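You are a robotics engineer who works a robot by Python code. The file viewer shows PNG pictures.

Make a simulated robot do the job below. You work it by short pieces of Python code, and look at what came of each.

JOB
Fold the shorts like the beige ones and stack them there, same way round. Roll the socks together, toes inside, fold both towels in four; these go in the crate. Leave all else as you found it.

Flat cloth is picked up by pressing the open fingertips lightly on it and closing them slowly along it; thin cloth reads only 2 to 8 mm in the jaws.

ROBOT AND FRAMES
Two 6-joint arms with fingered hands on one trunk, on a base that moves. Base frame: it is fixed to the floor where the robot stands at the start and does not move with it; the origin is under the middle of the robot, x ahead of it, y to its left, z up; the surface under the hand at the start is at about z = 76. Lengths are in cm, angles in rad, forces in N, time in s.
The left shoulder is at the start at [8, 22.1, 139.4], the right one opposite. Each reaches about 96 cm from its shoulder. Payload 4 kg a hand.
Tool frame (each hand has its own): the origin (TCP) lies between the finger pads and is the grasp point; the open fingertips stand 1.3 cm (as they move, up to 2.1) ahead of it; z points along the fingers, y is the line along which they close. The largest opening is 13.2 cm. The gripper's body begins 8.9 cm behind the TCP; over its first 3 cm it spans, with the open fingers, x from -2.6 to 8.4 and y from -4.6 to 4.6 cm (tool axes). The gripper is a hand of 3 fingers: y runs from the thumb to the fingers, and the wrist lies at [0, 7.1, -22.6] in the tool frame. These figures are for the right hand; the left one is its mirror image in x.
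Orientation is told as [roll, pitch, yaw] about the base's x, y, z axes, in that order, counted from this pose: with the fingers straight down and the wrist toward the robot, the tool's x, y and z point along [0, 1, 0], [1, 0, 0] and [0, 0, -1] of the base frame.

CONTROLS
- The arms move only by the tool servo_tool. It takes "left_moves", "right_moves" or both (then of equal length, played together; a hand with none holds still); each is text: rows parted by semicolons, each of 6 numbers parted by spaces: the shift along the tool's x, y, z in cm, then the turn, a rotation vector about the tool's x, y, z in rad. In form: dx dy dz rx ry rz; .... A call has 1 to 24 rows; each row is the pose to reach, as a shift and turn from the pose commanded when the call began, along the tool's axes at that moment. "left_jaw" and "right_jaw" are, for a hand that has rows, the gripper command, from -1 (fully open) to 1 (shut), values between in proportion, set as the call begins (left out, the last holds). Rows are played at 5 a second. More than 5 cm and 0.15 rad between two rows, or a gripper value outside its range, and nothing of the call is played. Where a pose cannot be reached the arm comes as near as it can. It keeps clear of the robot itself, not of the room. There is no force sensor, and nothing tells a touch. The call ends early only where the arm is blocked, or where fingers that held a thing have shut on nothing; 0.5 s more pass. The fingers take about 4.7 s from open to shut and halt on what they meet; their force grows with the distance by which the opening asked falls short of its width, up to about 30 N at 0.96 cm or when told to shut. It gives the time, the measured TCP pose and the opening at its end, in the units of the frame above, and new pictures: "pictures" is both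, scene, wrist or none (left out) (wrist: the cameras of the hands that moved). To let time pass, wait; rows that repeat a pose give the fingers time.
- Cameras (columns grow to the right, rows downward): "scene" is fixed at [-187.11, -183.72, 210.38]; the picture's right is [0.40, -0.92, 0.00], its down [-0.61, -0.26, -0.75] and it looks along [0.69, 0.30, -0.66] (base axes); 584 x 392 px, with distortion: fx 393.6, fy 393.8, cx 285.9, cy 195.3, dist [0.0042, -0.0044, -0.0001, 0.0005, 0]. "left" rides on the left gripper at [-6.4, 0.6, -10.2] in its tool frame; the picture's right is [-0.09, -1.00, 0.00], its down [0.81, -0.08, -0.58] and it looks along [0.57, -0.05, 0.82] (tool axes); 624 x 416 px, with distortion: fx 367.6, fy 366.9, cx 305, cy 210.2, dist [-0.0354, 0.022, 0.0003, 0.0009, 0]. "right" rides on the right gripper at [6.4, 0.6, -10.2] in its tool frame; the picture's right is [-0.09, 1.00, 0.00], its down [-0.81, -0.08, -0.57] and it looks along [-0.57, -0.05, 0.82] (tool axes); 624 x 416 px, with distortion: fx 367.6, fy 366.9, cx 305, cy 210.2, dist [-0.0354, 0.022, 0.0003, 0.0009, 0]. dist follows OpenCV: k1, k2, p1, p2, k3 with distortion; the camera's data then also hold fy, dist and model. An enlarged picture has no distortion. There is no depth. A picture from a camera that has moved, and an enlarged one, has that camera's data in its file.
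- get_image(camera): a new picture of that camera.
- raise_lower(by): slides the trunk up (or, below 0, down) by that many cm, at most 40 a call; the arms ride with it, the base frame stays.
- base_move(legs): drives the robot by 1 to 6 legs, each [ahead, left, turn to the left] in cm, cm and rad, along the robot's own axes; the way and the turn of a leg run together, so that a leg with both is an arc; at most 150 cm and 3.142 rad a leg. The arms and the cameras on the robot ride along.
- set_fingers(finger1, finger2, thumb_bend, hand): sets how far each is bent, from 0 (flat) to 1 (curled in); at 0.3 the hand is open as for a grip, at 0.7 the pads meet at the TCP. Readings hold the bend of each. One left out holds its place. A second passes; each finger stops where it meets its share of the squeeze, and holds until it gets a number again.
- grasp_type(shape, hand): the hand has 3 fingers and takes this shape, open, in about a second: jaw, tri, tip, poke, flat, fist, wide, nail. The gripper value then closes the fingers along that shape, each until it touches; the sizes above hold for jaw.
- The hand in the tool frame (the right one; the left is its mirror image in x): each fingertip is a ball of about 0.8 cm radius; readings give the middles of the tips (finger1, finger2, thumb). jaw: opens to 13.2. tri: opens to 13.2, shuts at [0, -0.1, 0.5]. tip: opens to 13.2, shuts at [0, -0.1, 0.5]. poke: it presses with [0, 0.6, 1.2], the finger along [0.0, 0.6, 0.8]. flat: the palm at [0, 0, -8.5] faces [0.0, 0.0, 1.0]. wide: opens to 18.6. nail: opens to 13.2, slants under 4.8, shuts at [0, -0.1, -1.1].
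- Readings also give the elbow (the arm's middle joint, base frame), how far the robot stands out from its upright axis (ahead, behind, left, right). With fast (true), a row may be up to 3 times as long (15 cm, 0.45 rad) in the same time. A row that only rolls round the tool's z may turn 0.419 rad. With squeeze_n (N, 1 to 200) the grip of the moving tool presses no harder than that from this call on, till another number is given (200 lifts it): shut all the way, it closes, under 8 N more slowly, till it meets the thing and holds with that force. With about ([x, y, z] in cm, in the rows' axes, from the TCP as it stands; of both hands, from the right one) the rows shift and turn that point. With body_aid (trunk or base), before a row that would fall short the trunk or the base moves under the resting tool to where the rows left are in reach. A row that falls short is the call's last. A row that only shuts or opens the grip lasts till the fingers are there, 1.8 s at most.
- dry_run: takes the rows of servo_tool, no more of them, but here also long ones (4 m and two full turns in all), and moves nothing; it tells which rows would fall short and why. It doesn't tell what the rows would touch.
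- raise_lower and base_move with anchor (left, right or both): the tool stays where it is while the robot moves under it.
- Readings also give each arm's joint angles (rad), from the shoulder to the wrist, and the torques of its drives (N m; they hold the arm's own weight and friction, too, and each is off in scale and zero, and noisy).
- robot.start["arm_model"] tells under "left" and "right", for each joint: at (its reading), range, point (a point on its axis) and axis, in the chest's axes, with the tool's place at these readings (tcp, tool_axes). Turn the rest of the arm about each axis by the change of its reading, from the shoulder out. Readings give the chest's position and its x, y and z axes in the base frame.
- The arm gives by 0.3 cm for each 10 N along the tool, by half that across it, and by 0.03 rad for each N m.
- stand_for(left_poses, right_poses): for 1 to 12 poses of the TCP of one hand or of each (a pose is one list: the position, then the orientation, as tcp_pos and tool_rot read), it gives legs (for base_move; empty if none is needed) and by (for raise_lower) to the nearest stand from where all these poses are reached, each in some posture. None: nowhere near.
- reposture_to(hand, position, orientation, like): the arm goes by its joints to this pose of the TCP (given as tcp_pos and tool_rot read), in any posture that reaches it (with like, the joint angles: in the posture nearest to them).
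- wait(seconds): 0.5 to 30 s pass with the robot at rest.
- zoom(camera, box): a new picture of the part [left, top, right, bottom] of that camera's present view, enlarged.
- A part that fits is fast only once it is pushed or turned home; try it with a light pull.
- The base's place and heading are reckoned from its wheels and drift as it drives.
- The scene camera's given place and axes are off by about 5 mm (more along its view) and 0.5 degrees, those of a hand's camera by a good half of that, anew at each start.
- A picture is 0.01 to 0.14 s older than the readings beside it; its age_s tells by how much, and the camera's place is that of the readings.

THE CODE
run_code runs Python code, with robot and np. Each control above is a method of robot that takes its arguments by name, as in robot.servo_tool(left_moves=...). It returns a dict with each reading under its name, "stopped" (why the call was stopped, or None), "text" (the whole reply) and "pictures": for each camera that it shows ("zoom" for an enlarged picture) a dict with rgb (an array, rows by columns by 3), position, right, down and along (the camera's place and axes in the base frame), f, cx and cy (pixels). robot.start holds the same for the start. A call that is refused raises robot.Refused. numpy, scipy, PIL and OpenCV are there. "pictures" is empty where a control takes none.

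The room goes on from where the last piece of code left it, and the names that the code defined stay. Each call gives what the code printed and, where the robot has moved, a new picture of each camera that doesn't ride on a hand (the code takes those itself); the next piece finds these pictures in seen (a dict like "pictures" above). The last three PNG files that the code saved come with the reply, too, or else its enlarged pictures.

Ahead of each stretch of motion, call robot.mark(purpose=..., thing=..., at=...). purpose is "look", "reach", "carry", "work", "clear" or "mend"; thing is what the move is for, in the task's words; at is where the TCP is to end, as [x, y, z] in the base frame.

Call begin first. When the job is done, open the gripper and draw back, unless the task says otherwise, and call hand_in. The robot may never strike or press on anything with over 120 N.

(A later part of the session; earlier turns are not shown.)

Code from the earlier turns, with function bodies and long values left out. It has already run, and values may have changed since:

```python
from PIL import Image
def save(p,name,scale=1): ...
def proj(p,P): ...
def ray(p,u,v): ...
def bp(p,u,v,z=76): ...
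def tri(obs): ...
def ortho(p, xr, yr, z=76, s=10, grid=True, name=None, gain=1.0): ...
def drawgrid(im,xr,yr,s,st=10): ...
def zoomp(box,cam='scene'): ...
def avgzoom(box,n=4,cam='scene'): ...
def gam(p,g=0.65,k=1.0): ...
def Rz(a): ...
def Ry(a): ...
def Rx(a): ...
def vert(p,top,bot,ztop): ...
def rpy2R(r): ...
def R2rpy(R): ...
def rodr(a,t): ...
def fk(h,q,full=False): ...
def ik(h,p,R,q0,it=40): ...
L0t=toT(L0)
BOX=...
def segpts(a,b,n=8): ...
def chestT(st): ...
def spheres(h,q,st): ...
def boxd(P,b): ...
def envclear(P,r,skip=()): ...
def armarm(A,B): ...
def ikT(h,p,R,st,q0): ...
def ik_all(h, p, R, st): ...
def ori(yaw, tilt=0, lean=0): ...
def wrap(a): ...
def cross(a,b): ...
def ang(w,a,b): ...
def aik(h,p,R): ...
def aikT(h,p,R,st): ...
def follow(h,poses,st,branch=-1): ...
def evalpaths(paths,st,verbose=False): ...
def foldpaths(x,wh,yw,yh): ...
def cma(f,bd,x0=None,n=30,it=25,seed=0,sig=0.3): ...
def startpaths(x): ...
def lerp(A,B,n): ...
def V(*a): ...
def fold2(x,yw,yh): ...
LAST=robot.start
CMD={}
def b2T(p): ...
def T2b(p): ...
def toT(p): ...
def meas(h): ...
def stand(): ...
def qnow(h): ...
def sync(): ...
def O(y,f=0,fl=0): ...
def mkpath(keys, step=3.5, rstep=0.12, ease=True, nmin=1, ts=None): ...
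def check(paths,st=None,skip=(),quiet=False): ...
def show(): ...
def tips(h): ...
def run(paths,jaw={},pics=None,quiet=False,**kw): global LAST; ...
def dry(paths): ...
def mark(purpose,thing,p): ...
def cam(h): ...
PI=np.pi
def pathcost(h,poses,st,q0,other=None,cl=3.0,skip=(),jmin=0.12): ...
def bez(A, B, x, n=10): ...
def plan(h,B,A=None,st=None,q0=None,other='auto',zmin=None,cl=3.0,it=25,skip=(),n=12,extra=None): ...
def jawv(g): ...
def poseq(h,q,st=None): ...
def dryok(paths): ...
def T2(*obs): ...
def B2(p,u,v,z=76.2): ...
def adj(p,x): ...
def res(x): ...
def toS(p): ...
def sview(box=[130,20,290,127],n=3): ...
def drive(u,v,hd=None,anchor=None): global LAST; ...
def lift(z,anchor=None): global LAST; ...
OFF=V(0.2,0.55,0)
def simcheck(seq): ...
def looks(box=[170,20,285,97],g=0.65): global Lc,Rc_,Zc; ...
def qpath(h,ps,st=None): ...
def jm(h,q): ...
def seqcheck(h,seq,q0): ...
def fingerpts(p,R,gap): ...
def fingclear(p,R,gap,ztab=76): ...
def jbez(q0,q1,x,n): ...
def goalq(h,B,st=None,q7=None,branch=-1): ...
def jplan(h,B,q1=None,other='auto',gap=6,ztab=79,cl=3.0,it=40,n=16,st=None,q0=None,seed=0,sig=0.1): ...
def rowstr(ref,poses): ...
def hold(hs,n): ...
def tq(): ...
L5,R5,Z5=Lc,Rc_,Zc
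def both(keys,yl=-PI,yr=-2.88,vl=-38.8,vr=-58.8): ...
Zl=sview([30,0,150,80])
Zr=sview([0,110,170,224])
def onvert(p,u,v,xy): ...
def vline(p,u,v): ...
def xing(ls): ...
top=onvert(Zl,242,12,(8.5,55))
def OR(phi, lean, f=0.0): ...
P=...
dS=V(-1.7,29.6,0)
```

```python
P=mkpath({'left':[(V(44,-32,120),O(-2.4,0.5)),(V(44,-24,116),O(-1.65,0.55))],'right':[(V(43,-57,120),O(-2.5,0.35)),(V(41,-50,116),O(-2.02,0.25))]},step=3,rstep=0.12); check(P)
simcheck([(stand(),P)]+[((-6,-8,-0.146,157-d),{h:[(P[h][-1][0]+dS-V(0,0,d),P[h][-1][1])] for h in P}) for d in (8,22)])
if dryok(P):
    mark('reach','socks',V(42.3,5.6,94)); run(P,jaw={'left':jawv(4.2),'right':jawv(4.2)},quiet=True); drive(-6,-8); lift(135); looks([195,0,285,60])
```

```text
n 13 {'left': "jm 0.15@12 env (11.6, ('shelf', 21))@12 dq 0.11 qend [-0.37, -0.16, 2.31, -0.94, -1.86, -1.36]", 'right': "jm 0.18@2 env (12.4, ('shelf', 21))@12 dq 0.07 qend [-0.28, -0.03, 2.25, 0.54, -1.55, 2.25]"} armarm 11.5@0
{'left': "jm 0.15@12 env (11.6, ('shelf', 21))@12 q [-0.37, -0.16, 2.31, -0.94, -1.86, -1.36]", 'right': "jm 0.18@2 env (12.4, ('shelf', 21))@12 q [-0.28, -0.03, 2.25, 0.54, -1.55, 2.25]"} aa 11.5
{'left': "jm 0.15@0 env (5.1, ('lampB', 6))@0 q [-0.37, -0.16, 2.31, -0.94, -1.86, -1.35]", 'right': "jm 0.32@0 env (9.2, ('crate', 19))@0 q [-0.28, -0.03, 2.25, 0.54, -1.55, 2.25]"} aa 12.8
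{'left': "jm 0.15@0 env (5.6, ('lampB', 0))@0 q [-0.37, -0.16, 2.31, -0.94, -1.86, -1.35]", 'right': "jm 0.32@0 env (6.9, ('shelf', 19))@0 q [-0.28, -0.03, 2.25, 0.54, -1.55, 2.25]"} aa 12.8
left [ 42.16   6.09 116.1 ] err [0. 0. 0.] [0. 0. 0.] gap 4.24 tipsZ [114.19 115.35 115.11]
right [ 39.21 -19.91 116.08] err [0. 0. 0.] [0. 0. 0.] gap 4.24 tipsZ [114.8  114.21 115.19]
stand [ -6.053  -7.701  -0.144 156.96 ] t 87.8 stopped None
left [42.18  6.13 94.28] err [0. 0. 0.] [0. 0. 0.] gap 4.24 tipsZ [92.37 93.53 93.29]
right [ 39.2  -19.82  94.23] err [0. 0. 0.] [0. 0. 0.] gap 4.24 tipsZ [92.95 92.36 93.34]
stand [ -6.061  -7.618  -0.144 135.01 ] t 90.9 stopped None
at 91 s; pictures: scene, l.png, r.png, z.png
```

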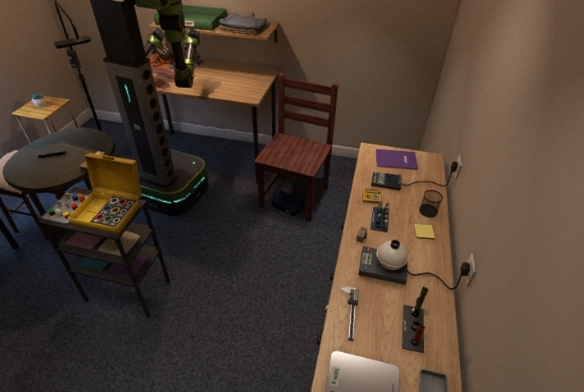

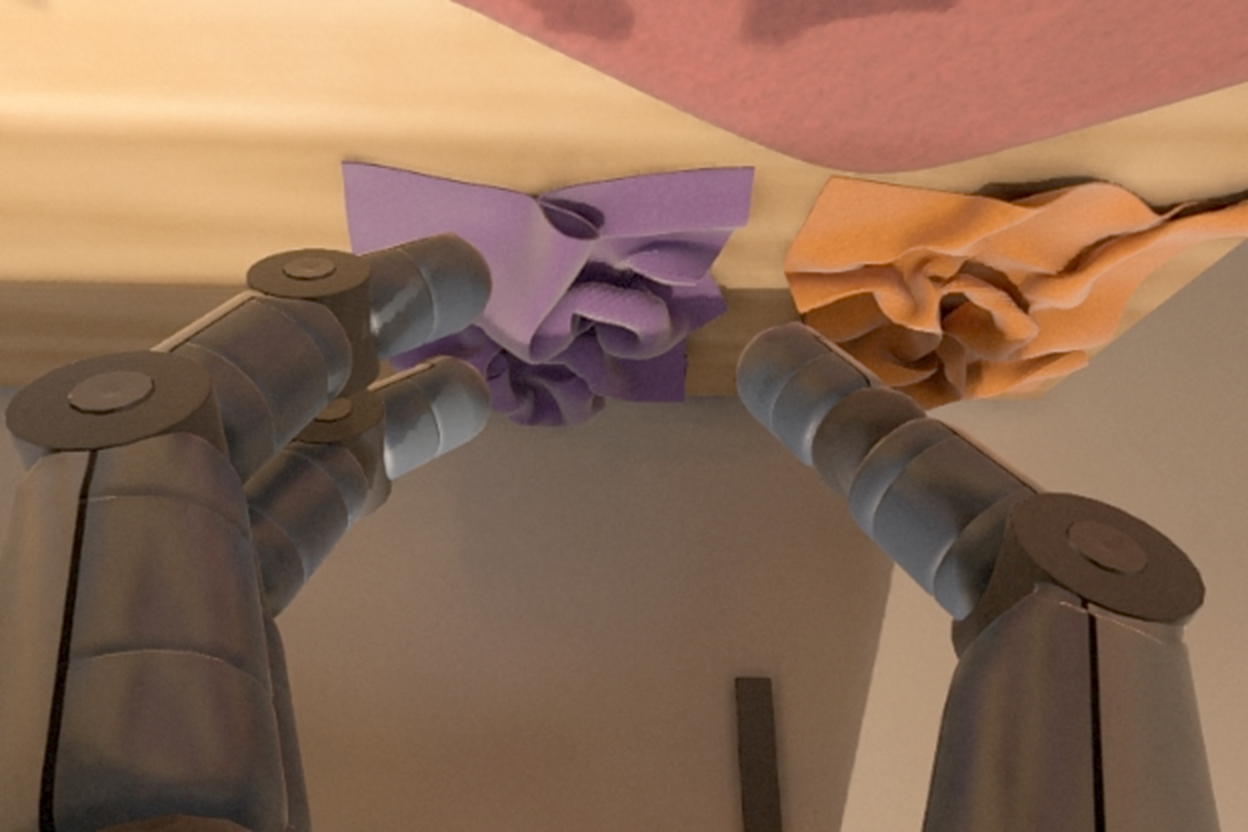

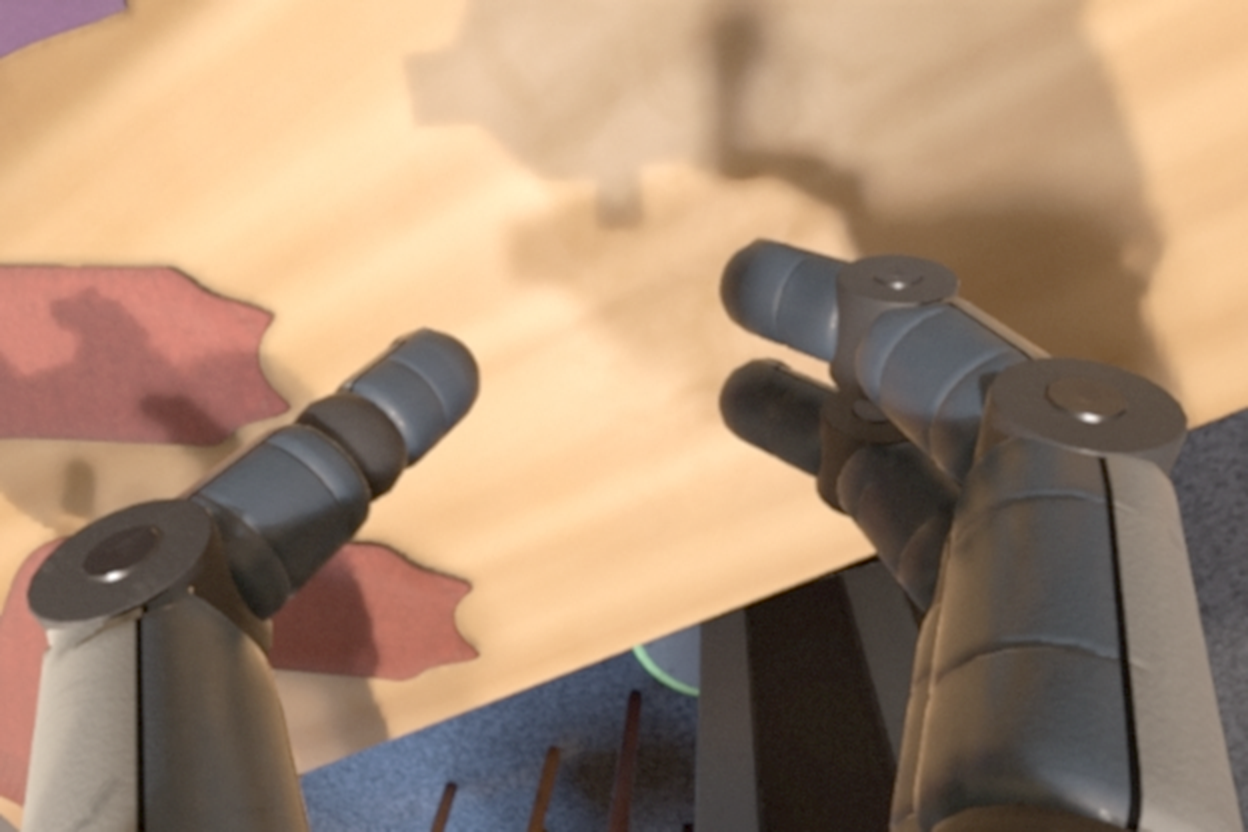

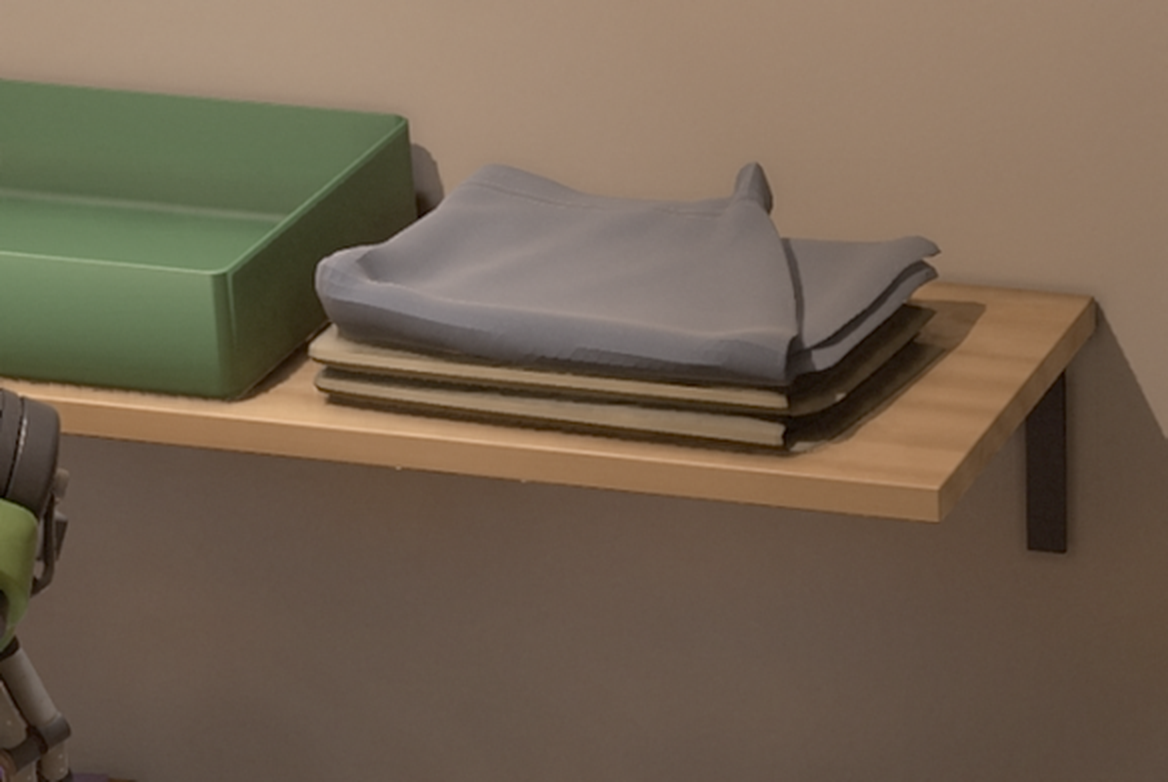

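```python
L6,R6=Lc,Rc_
print([B2(R6,u,v,76.13) for u,v in[(274,314),(289,407),(472,584),(479,657)]],'edge',B2(R6,305,772,76),B2(R6,1245,408,76))
print('purple',B2(L6,343,162),B2(L6,753,167),B2(L6,686,401),'orange',B2(L6,833,177),'heel',B2(L6,880,171),'bracket',[np.round(L6['position']+ray(L6,u/2,v/2)*(82-L6['position'][0])/ray(L6,u/2,v/2)[0],1) for u,v in[(755,680),(760,830)]])
```

```text
[array([44.5, -3. , 76.1]), array([40.7, -0.7, 76.1]), array([28.8, -3.1, 76.1]), array([24.8, -0.8, 76.1])] edge [21.9 14.3 76. ] [ 22.2 -36.2  76. ]
purple [56.8 -5.7 76.2] [56.8 12.6 76.2] [81.7 12.4 76.2] orange [57.3 16.3 76.2] heel [56.8 18.3 76.2] bracket [array([82. , 16.3, 96.2]), array([ 82. ,  16. , 104.9])]
at 91 s; pictures: none, as the robot has not moved
```

```python
OFF=OFF-V(0.15,0.45,0); sync()
BOX['brL']=([78,14,96],[82,18,109]); BOX['brR']=([78,-70,96],[82,-66,109])
P=mkpath({'left':[(V(43,19,88),O(-1.35,0.35)),(V(45.9,30.4,81.5),O(-1.12,0.1))],'right':[(V(42,-8,88),O(-2.02,0.15)),(V(45.3,2.6,81.5),O(-2.04,0.05))]},step=3,ts=[1,2]); check(P)
if dryok(P):
    mark('reach','socks',P['right'][-1][0]); run(P); looks([130,40,227,105])
    a=ortho(gam(Lc),(20,62),(-8,42),76.2,14,True); b=ortho(gam(Rc_),(20,62),(-8,42),76.2,14,True); Image.fromarray(np.hstack([a,b])).save('z.png')
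```

```text
n 10 {'left': "jm 0.15@0 env (3.2, ('shelf', 14))@8 dq 0.11 qend [0.41, 0.15, 1.7, -0.69, -1.83, -1.54]", 'right': "jm 0.35@0 env (6.7, ('shelf', 14))@9 dq 0.11 qend [-0.72, 0.34, 1.42, 0.34, -1.13, 2.55]"} armarm 12.9@0
left [45.84 30.43 81.29] err [-0.06  0.03 -0.21] [-0.002  0.003  0.002] gap 4.24 tipsZ [80.05 80.2  79.99]
right [45.31  2.48 81.41] err [ 0.01 -0.12 -0.09] [-0.005 -0.002 -0.003] gap 4.24 tipsZ [80.16 79.98 80.25]
stand [ -6.129  -7.929  -0.144 135.05 ] t 94.2 stopped None
at 94 s; pictures: scene, l.png, r.png, z.png
```

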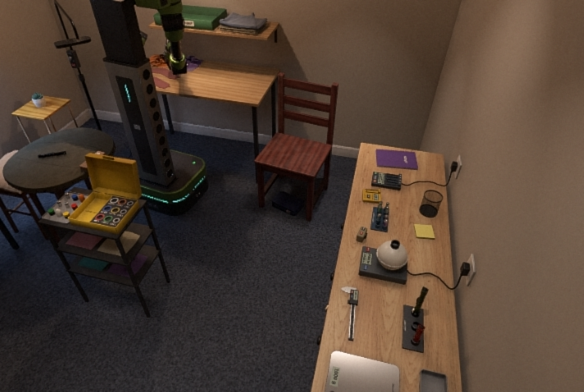

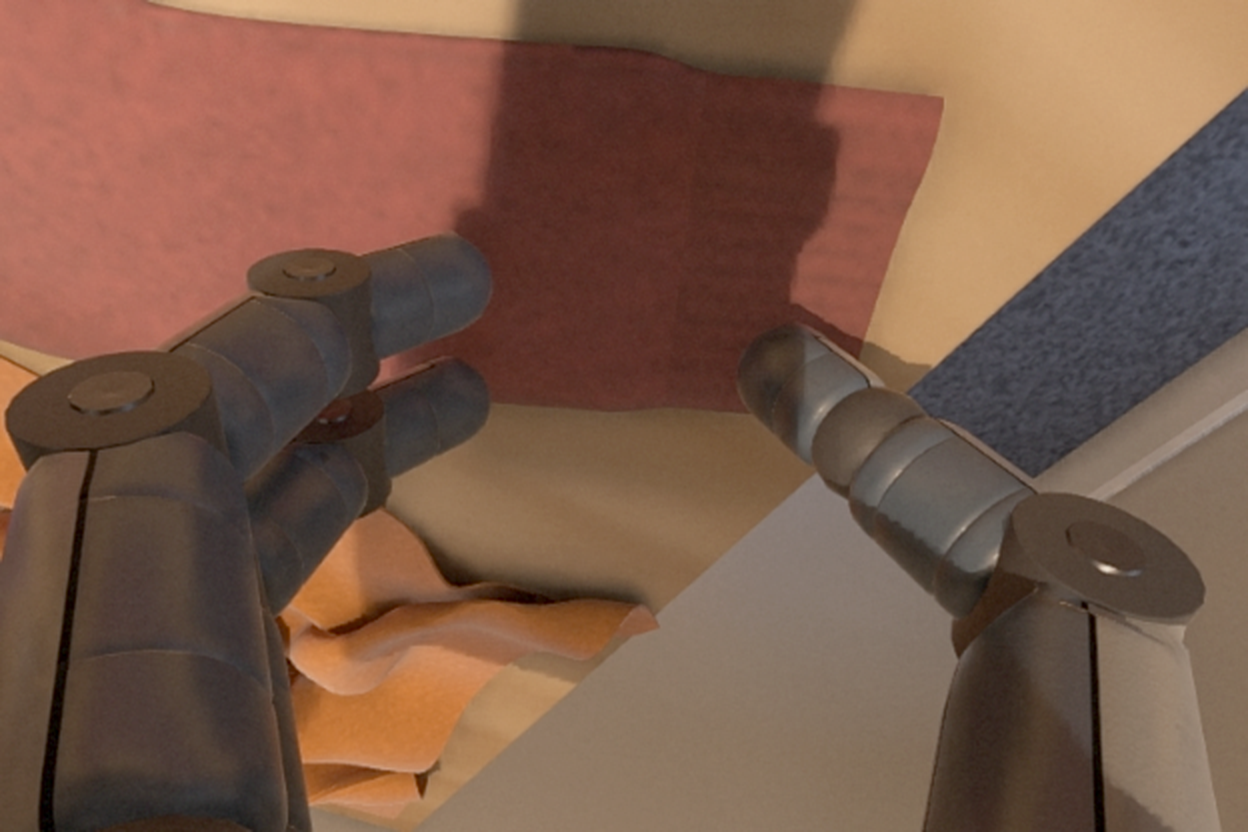

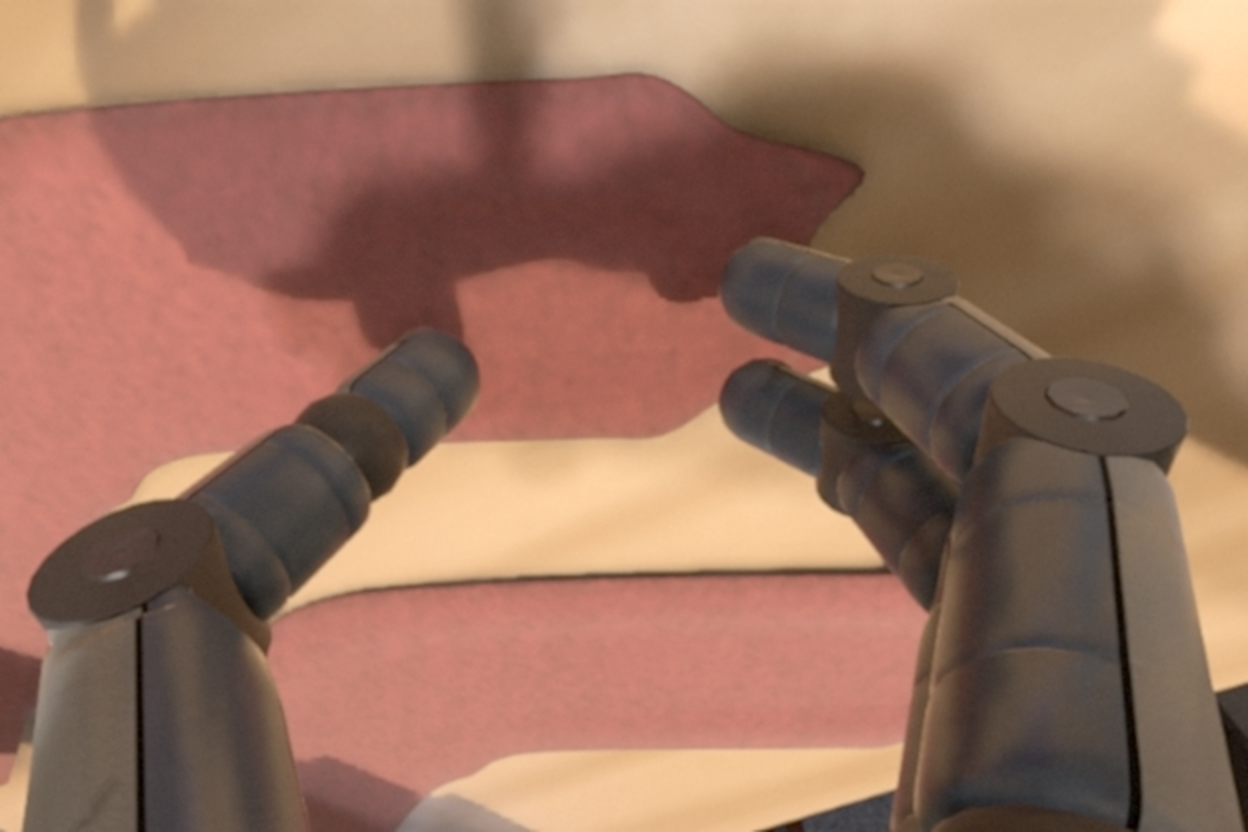

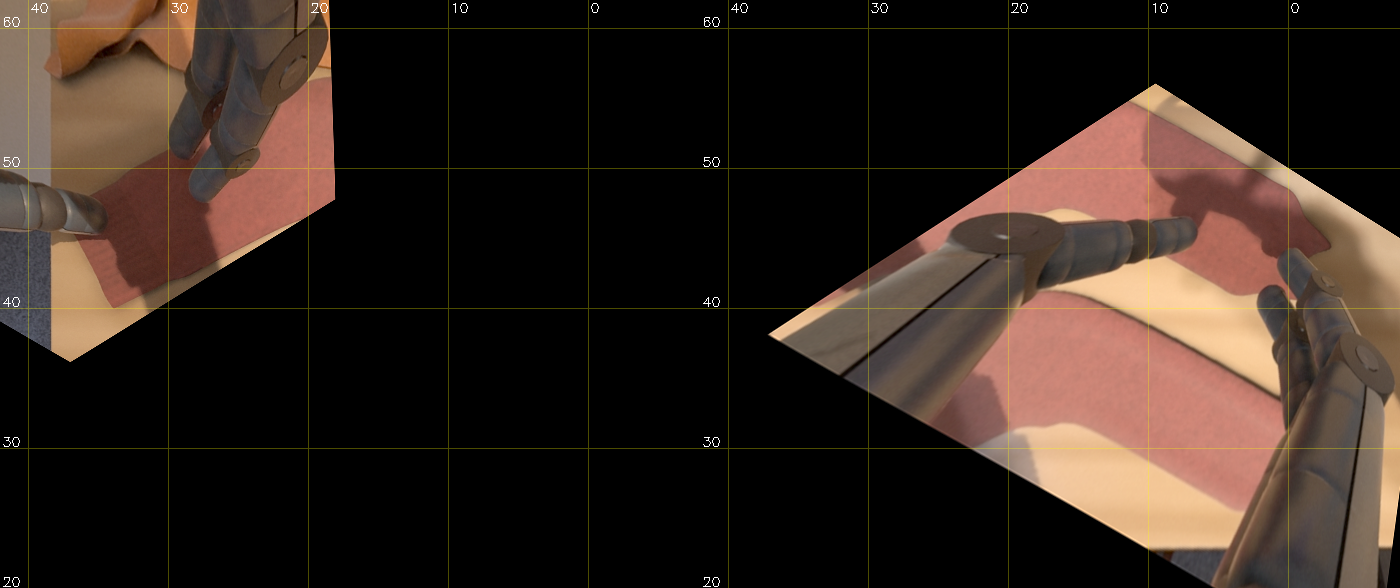

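```python
def pinch(sh,n=8,extra=2,jaw=1,**kw):
    # sh: {hand: shift along tool y during closing}
    P={h:lerp(CMD[h],(CMD[h][0]+np.r_[(CMD[h][1][:,1]*s)[:2],0],CMD[h][1]),n+1)[1:] for h,s in sh.items()}
    for h in P: P[h]+=[P[h][-1]]*extra
    return run(P,jaw={h:jaw for h in sh},**kw)
P=mkpath({'left':[(V(46.0,30.8,79),O(-1.12,0.03)),(V(46.0,30.8,77.35),O(-1.12,0.0))],'right':[(V(45.2,2.3,79),O(-2.06,0)),(V(45.2,2.3,77.35),O(-2.06,0))]},step=1.2,ts=[1,2]); check(P)
if dryok(P):
    mark('reach','socks',P['right'][-1][0]); run(P); pinch({'left':1.9,'right':-1.9}); print(LAST['left_fingertips'],LAST['right_fingertips']); looks([130,40,227,105])
```

```text
n 4 {'left': "jm 0.19@0 env (4.2, ('shelf', 14))@0 dq 0.07 qend [0.4, 0.2, 1.51, -0.71, -1.8, -1.51]", 'right': "jm 0.45@1 env (7.0, ('shelf', 14))@0 dq 0.05 qend [-0.7, 0.35, 1.29, 0.38, -1.05, 2.53]"} armarm 15.2@0
left [45.99 30.76 77.57] err [-0.01 -0.04  0.22] [0.002 0.001 0.001] gap 4.29 tipsZ [76.29 76.24 76.41]
right [45.22  2.17 77.48] err [ 0.02 -0.13  0.13] [-0.004 -0.     0.002] gap 4.29 tipsZ [76.23 76.11 76.25]
stand [ -6.266  -8.03   -0.144 135.08 ] t 95.6 stopped None
left [46.9  28.97 77.67] err [ 0.07 -0.12  0.32] [ 0.003 -0.001  0.001] gap 0.0 tipsZ [76.33 76.31 76.42]
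right [46.18  3.86 77.55] err [ 0.09 -0.12  0.2 ] [ 0.001 -0.003  0.001] gap 0.0 tipsZ [76.24 76.28 76.19]
stand [ -6.272  -8.069  -0.144 135.06 ] t 98.4 stopped None
[[-1.22, 0.61, 0.54], [1.23, 0.57, 0.56], [-0.02, -1.1, 0.45]] [[1.2, 0.54, 0.51], [-1.25, 0.59, 0.47], [-0.01, -0.63, 0.56]]
at 99 s; pictures: scene, l.png, r.png, z.png
```

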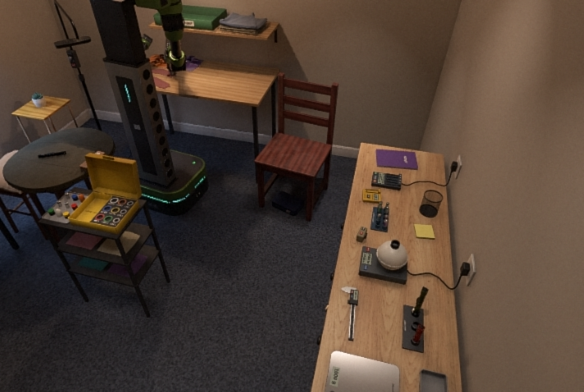

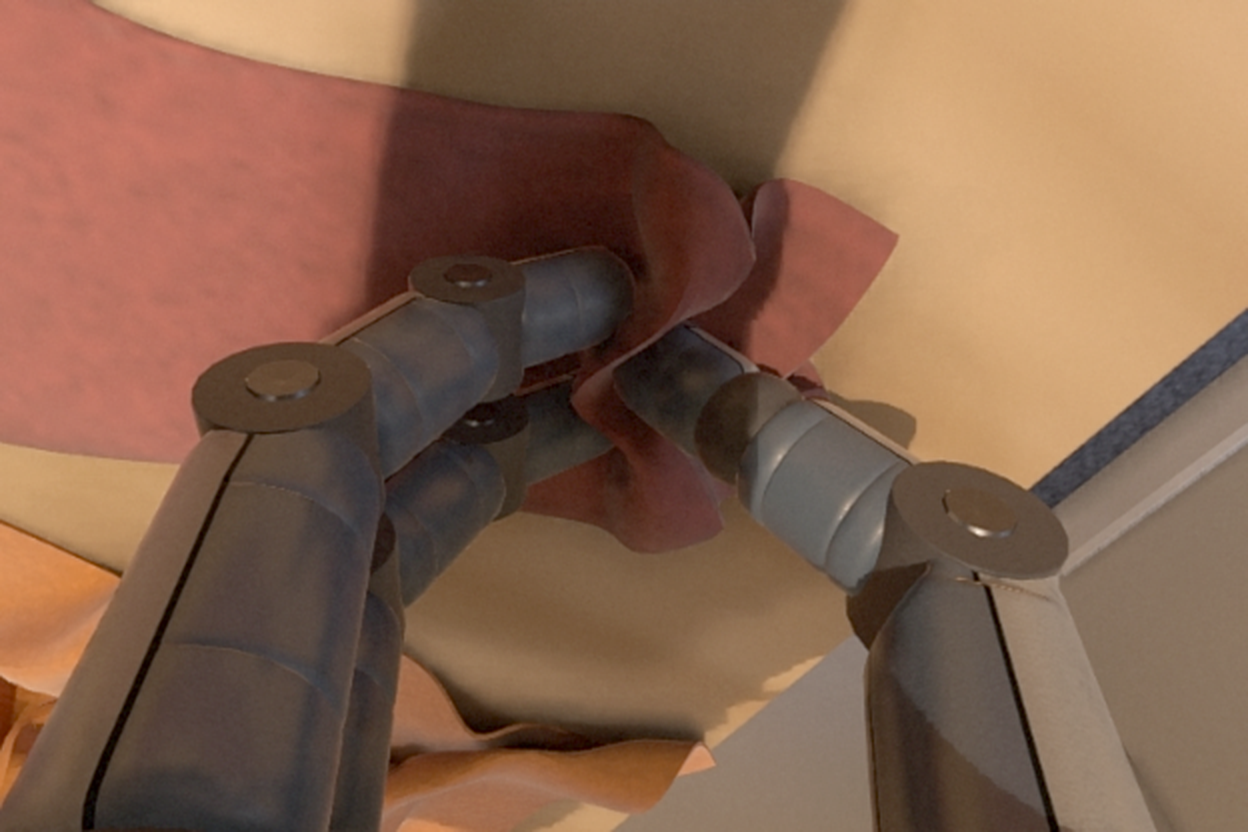

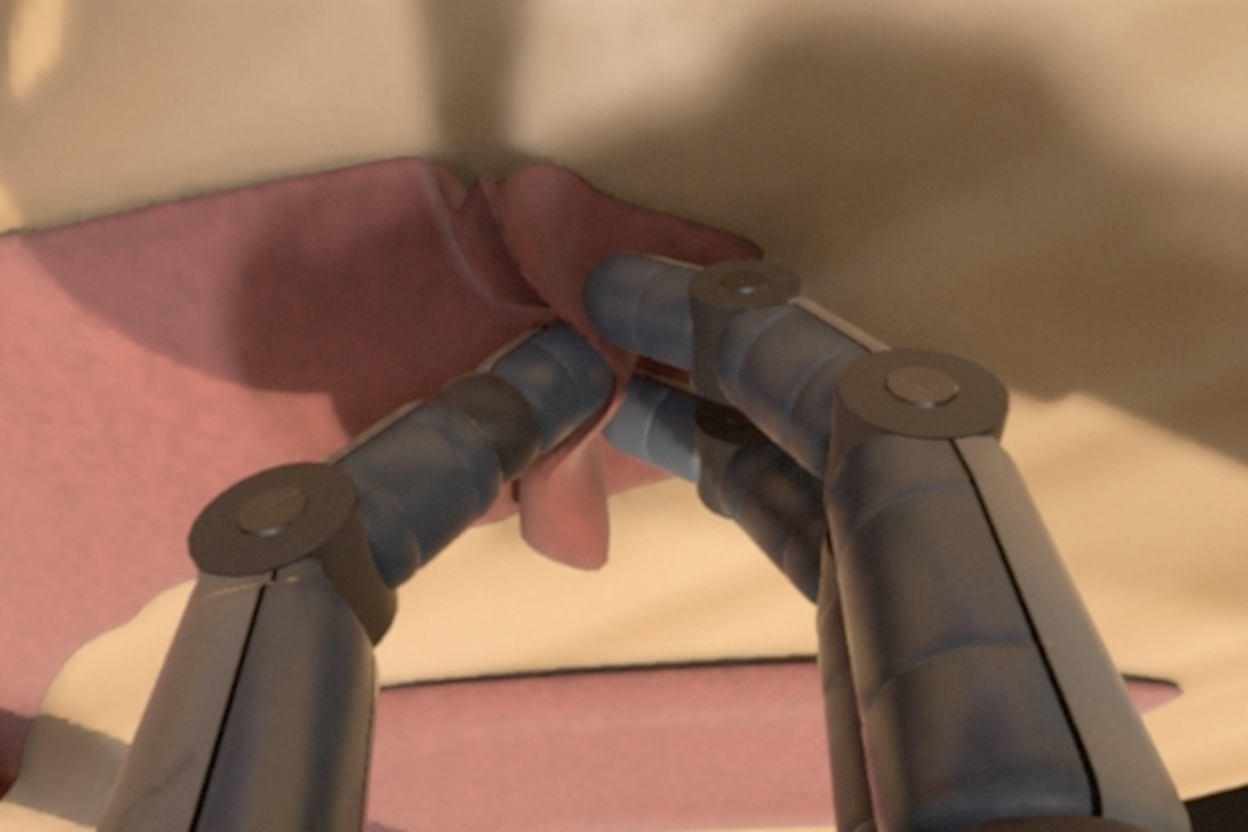

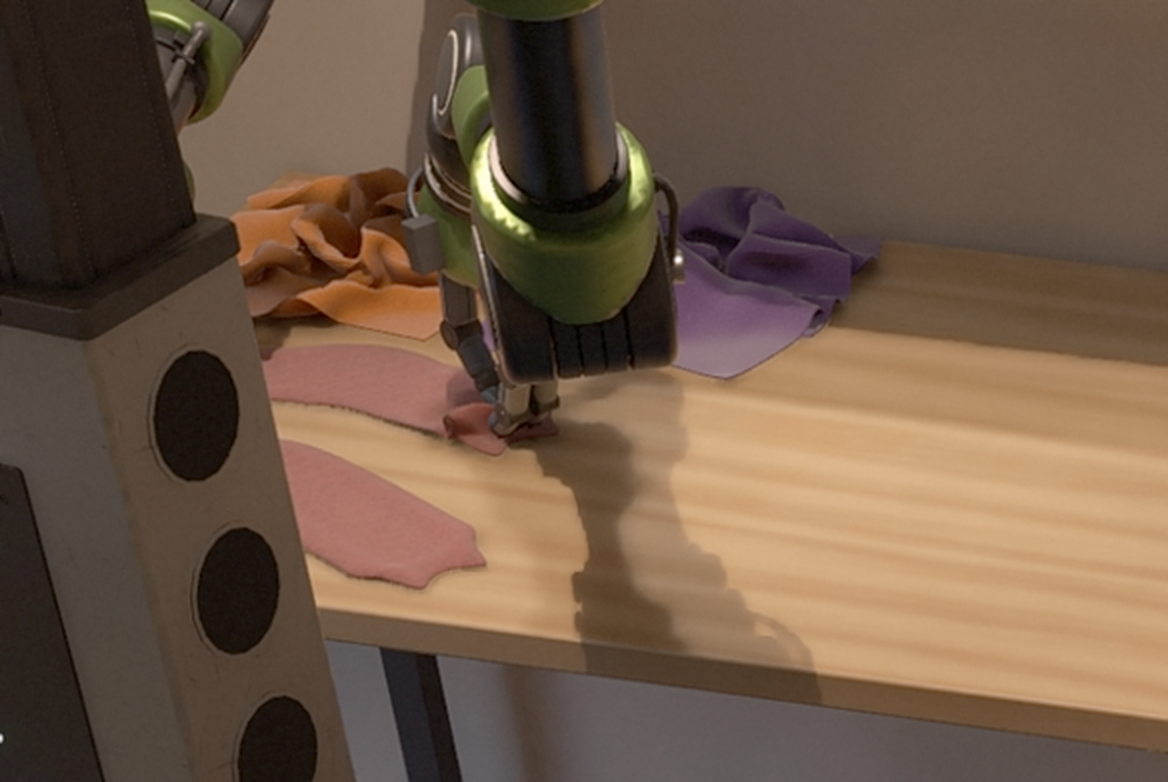

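```python
def rel(h,keys): return [(CMD[h][0]+V(*k[:3]),(Ry(-k[3]) if len(k)>3 else np.eye(3))@CMD[h][1]) for k in keys]
ks=[(-1.5,0,3.2),(-6,0,5.2),(-11,0,4.8),(-14.3,0,2.8),(-15.7,0,0.9)]
P=mkpath({h:rel(h,ks) for h in('left','right')},step=1.8); check(P)
if dryok(P):
    mark('carry','socks',P['right'][-1][0]); run(P); looks([130,40,227,105])
```

```text
n 12 {'left': "jm 0.07@4 env (2.8, ('shelf', 14))@2 dq 0.08 qend [0.48, -0.19, 1.96, -0.72, -1.8, -1.62]", 'right': "jm 0.18@11 env (6.8, ('shelf', 14))@1 dq 0.08 qend [-0.94, 0.06, 1.7, 0.21, -1.1, 2.82]"} armarm 11.5@8
left [31.02 29.05 78.12] err [-0.1  -0.04 -0.13] [0.004 0.002 0.003] gap 0.0 tipsZ [76.8  76.87 77.05]
right [30.41  3.85 78.14] err [ 0.02 -0.13 -0.11] [-0.004 -0.     0.001] gap 0.0 tipsZ [76.83 76.87 76.97]
stand [ -6.265  -7.959  -0.144 135.05 ] t 101.9 stopped None
at 102 s; pictures: scene, l.png, r.png, z.png
```

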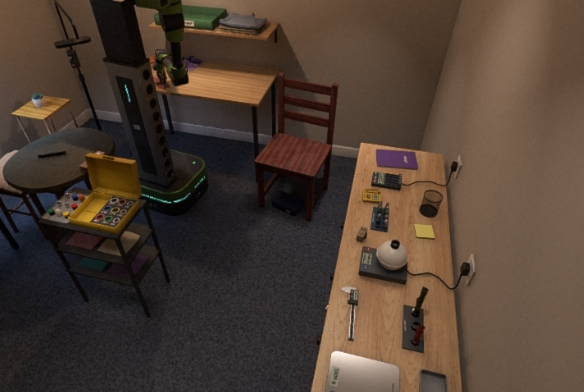

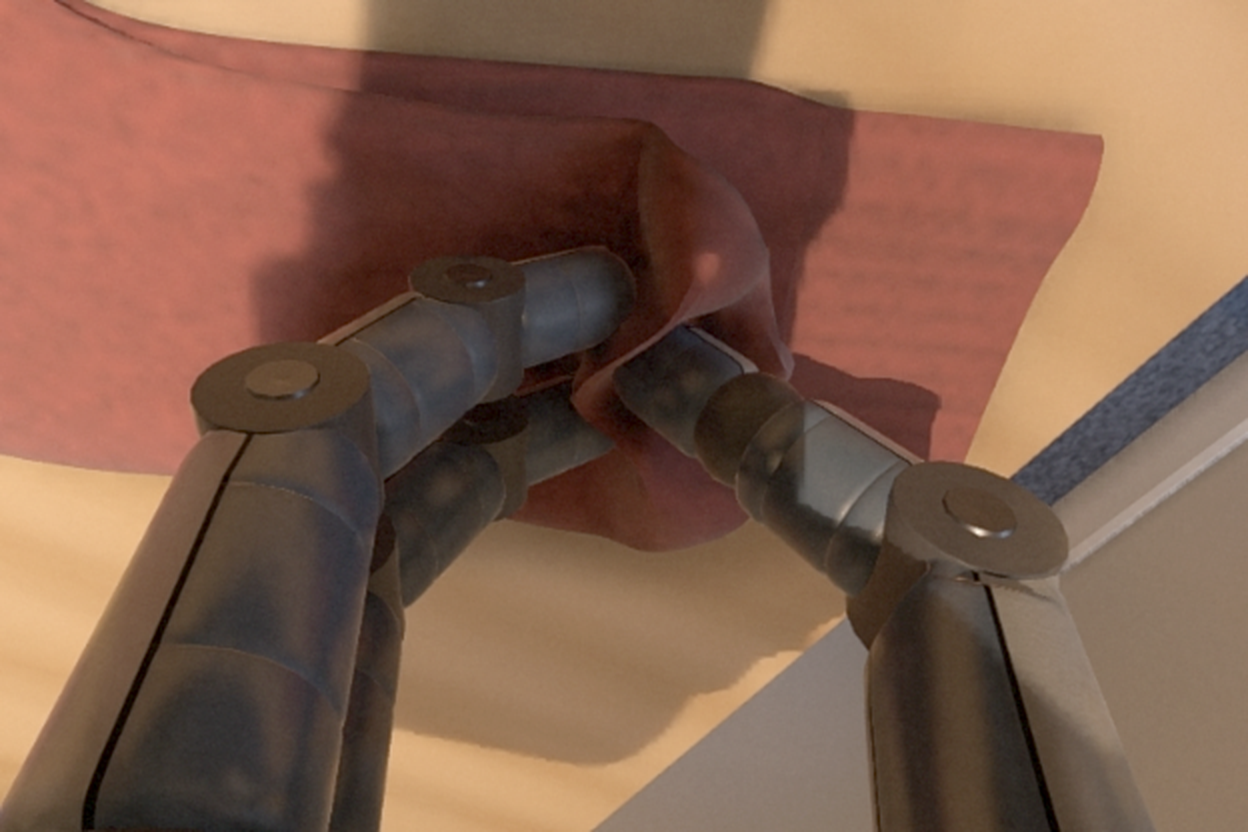

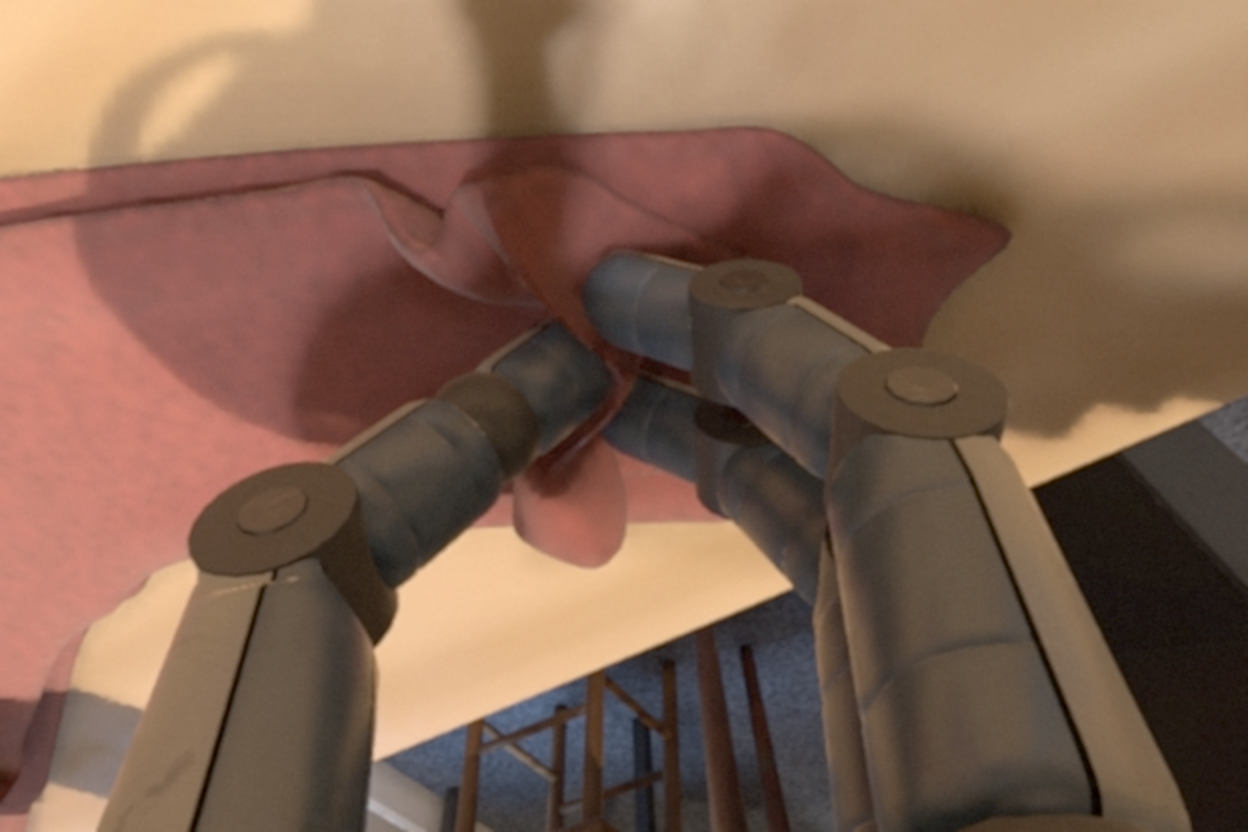

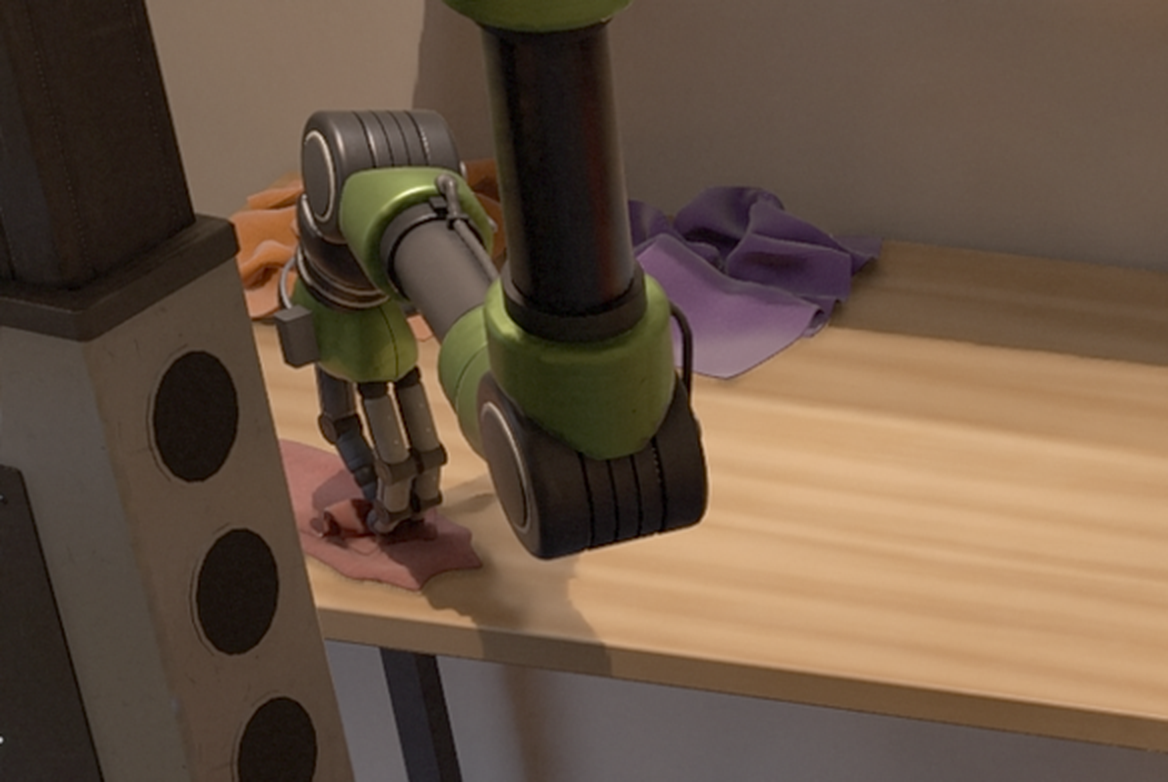

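```python
show()
zl=toT(zoomp([250,30,490,290],'left')); save(gam(zl,0.55),'l.png',2)
zr=toT(zoomp([220,40,520,300],'right')); save(gam(zr,0.55),'r.png',2)
print('lower cuff',B2(Lc,1102,137,76.2),'lower edge',B2(Lc,500,62,76.2),'upper edge',B2(Lc,500,110,76.5),B2(Lc,640,120,77))
print('lower toe',B2(Rc_,1010,235,76.13),'lower edge',B2(Rc_,200,165,76.2),'upper edge',B2(Rc_,200,200,76.5))
```

```text
left [31.02 29.05 78.12] err [-0.1  -0.04 -0.13] [0.004 0.002 0.003] gap 0.0 tipsZ [76.8  76.87 77.05]
right [30.41  3.85 78.14] err [ 0.02 -0.13 -0.11] [-0.004 -0.     0.001] gap 0.0 tipsZ [76.83 76.87 76.97]
stand [ -6.265  -7.959  -0.144 135.05 ] t 101.9 stopped None
lower cuff [23.9 34.  76.2] lower edge [27.9 25.3 76.2] upper edge [28.5 25.6 76.5] [27.4 27.4 77. ]
lower toe [28.1 -3.  76.1] lower edge [36.6  7.7 76.2] upper edge [36.2  8.  76.5]
at 102 s; pictures: l.png, r.png
```

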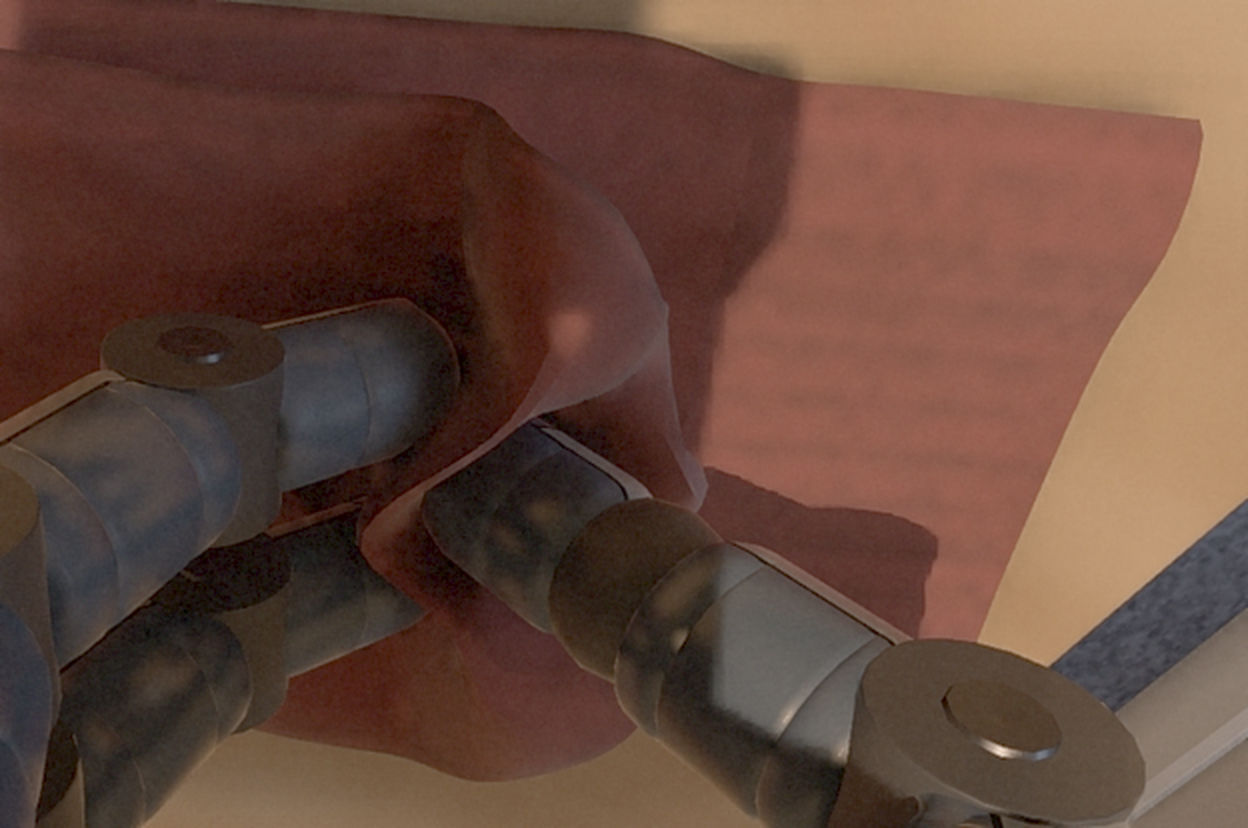

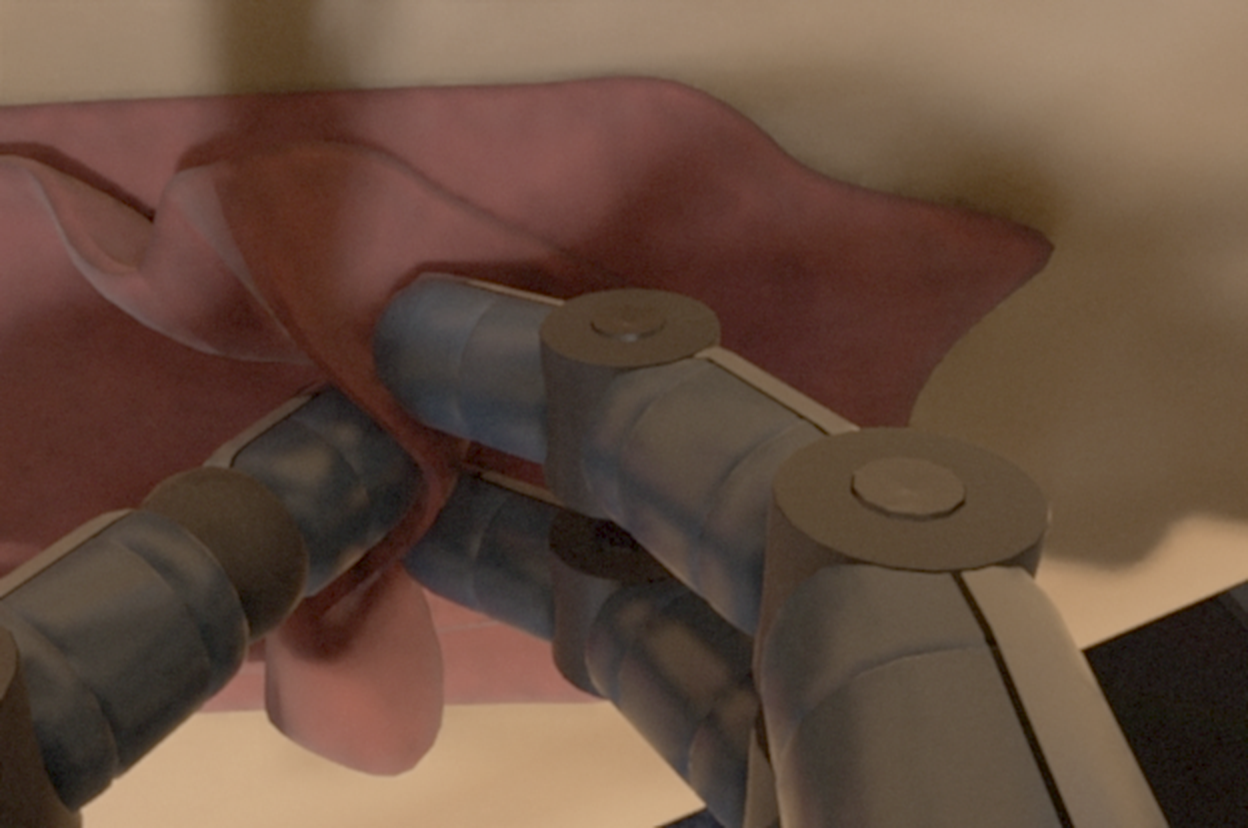

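```python
P=mkpath({'left':rel('left',[(-0.3,0,-0.5)]),'right':rel('right',[(0,0,-0.55)])},step=0.5); run(P,quiet=True)
mark('clear','socks',CMD['right'][0]+V(-1,-2,4))
pinch({'left':-2.5,'right':2.3},n=9,extra=1,jaw=jawv(5))
P=mkpath({'left':[(CMD['left'][0]+V(0.5,0,2),CMD['left'][1]),(V(33,29,84),O(-1.15,0.15))],'right':[(CMD['right'][0]+V(0,0,1.5),CMD['right'][1]),(CMD['right'][0]+V(-0.8,-1.6,3.5),CMD['right'][1])]},step=2,ts=[1,2.3]); check(P)
if dryok(P): run(P); looks([130,40,227,105])
```

```text
left [29.69 31.28 77.74] err [-0.05 -0.06 -0.01] [0.004 0.002 0.003] gap 1.92 tipsZ [76.57 76.54 76.66]
right [29.29  1.82 77.62] err [-0.03 -0.13 -0.08] [-0.002  0.001  0.001] gap 5.75 tipsZ [76.19 76.29 76.37]
stand [ -6.301  -7.994  -0.144 135.05 ] t 105.1 stopped None
n 5 {'left': "jm 0.20@4 env (5.4, ('lampB', 0))@0 dq 0.06 qend [0.49, -0.21, 2.15, -0.67, -1.81, -1.66]", 'right': "jm 0.19@2 env (9.6, ('table', 18))@0 dq 0.04 qend [-0.9, -0.03, 1.89, 0.22, -1.2, 2.81]"} armarm 14.1@1
left [32.94 28.92 83.86] err [-0.06 -0.08 -0.14] [ 0.005  0.001 -0.001] gap 4.94 tipsZ [82.59 82.88 82.44]
right [28.51  0.19 81.11] err [ 0.   -0.16 -0.09] [-0.002  0.001  0.001] gap 4.91 tipsZ [79.75 79.81 79.94]
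stand [ -6.28   -7.987  -0.144 135.05 ] t 107.4 stopped None
at 107 s; pictures: scene, l.png, r.png, z.png
```

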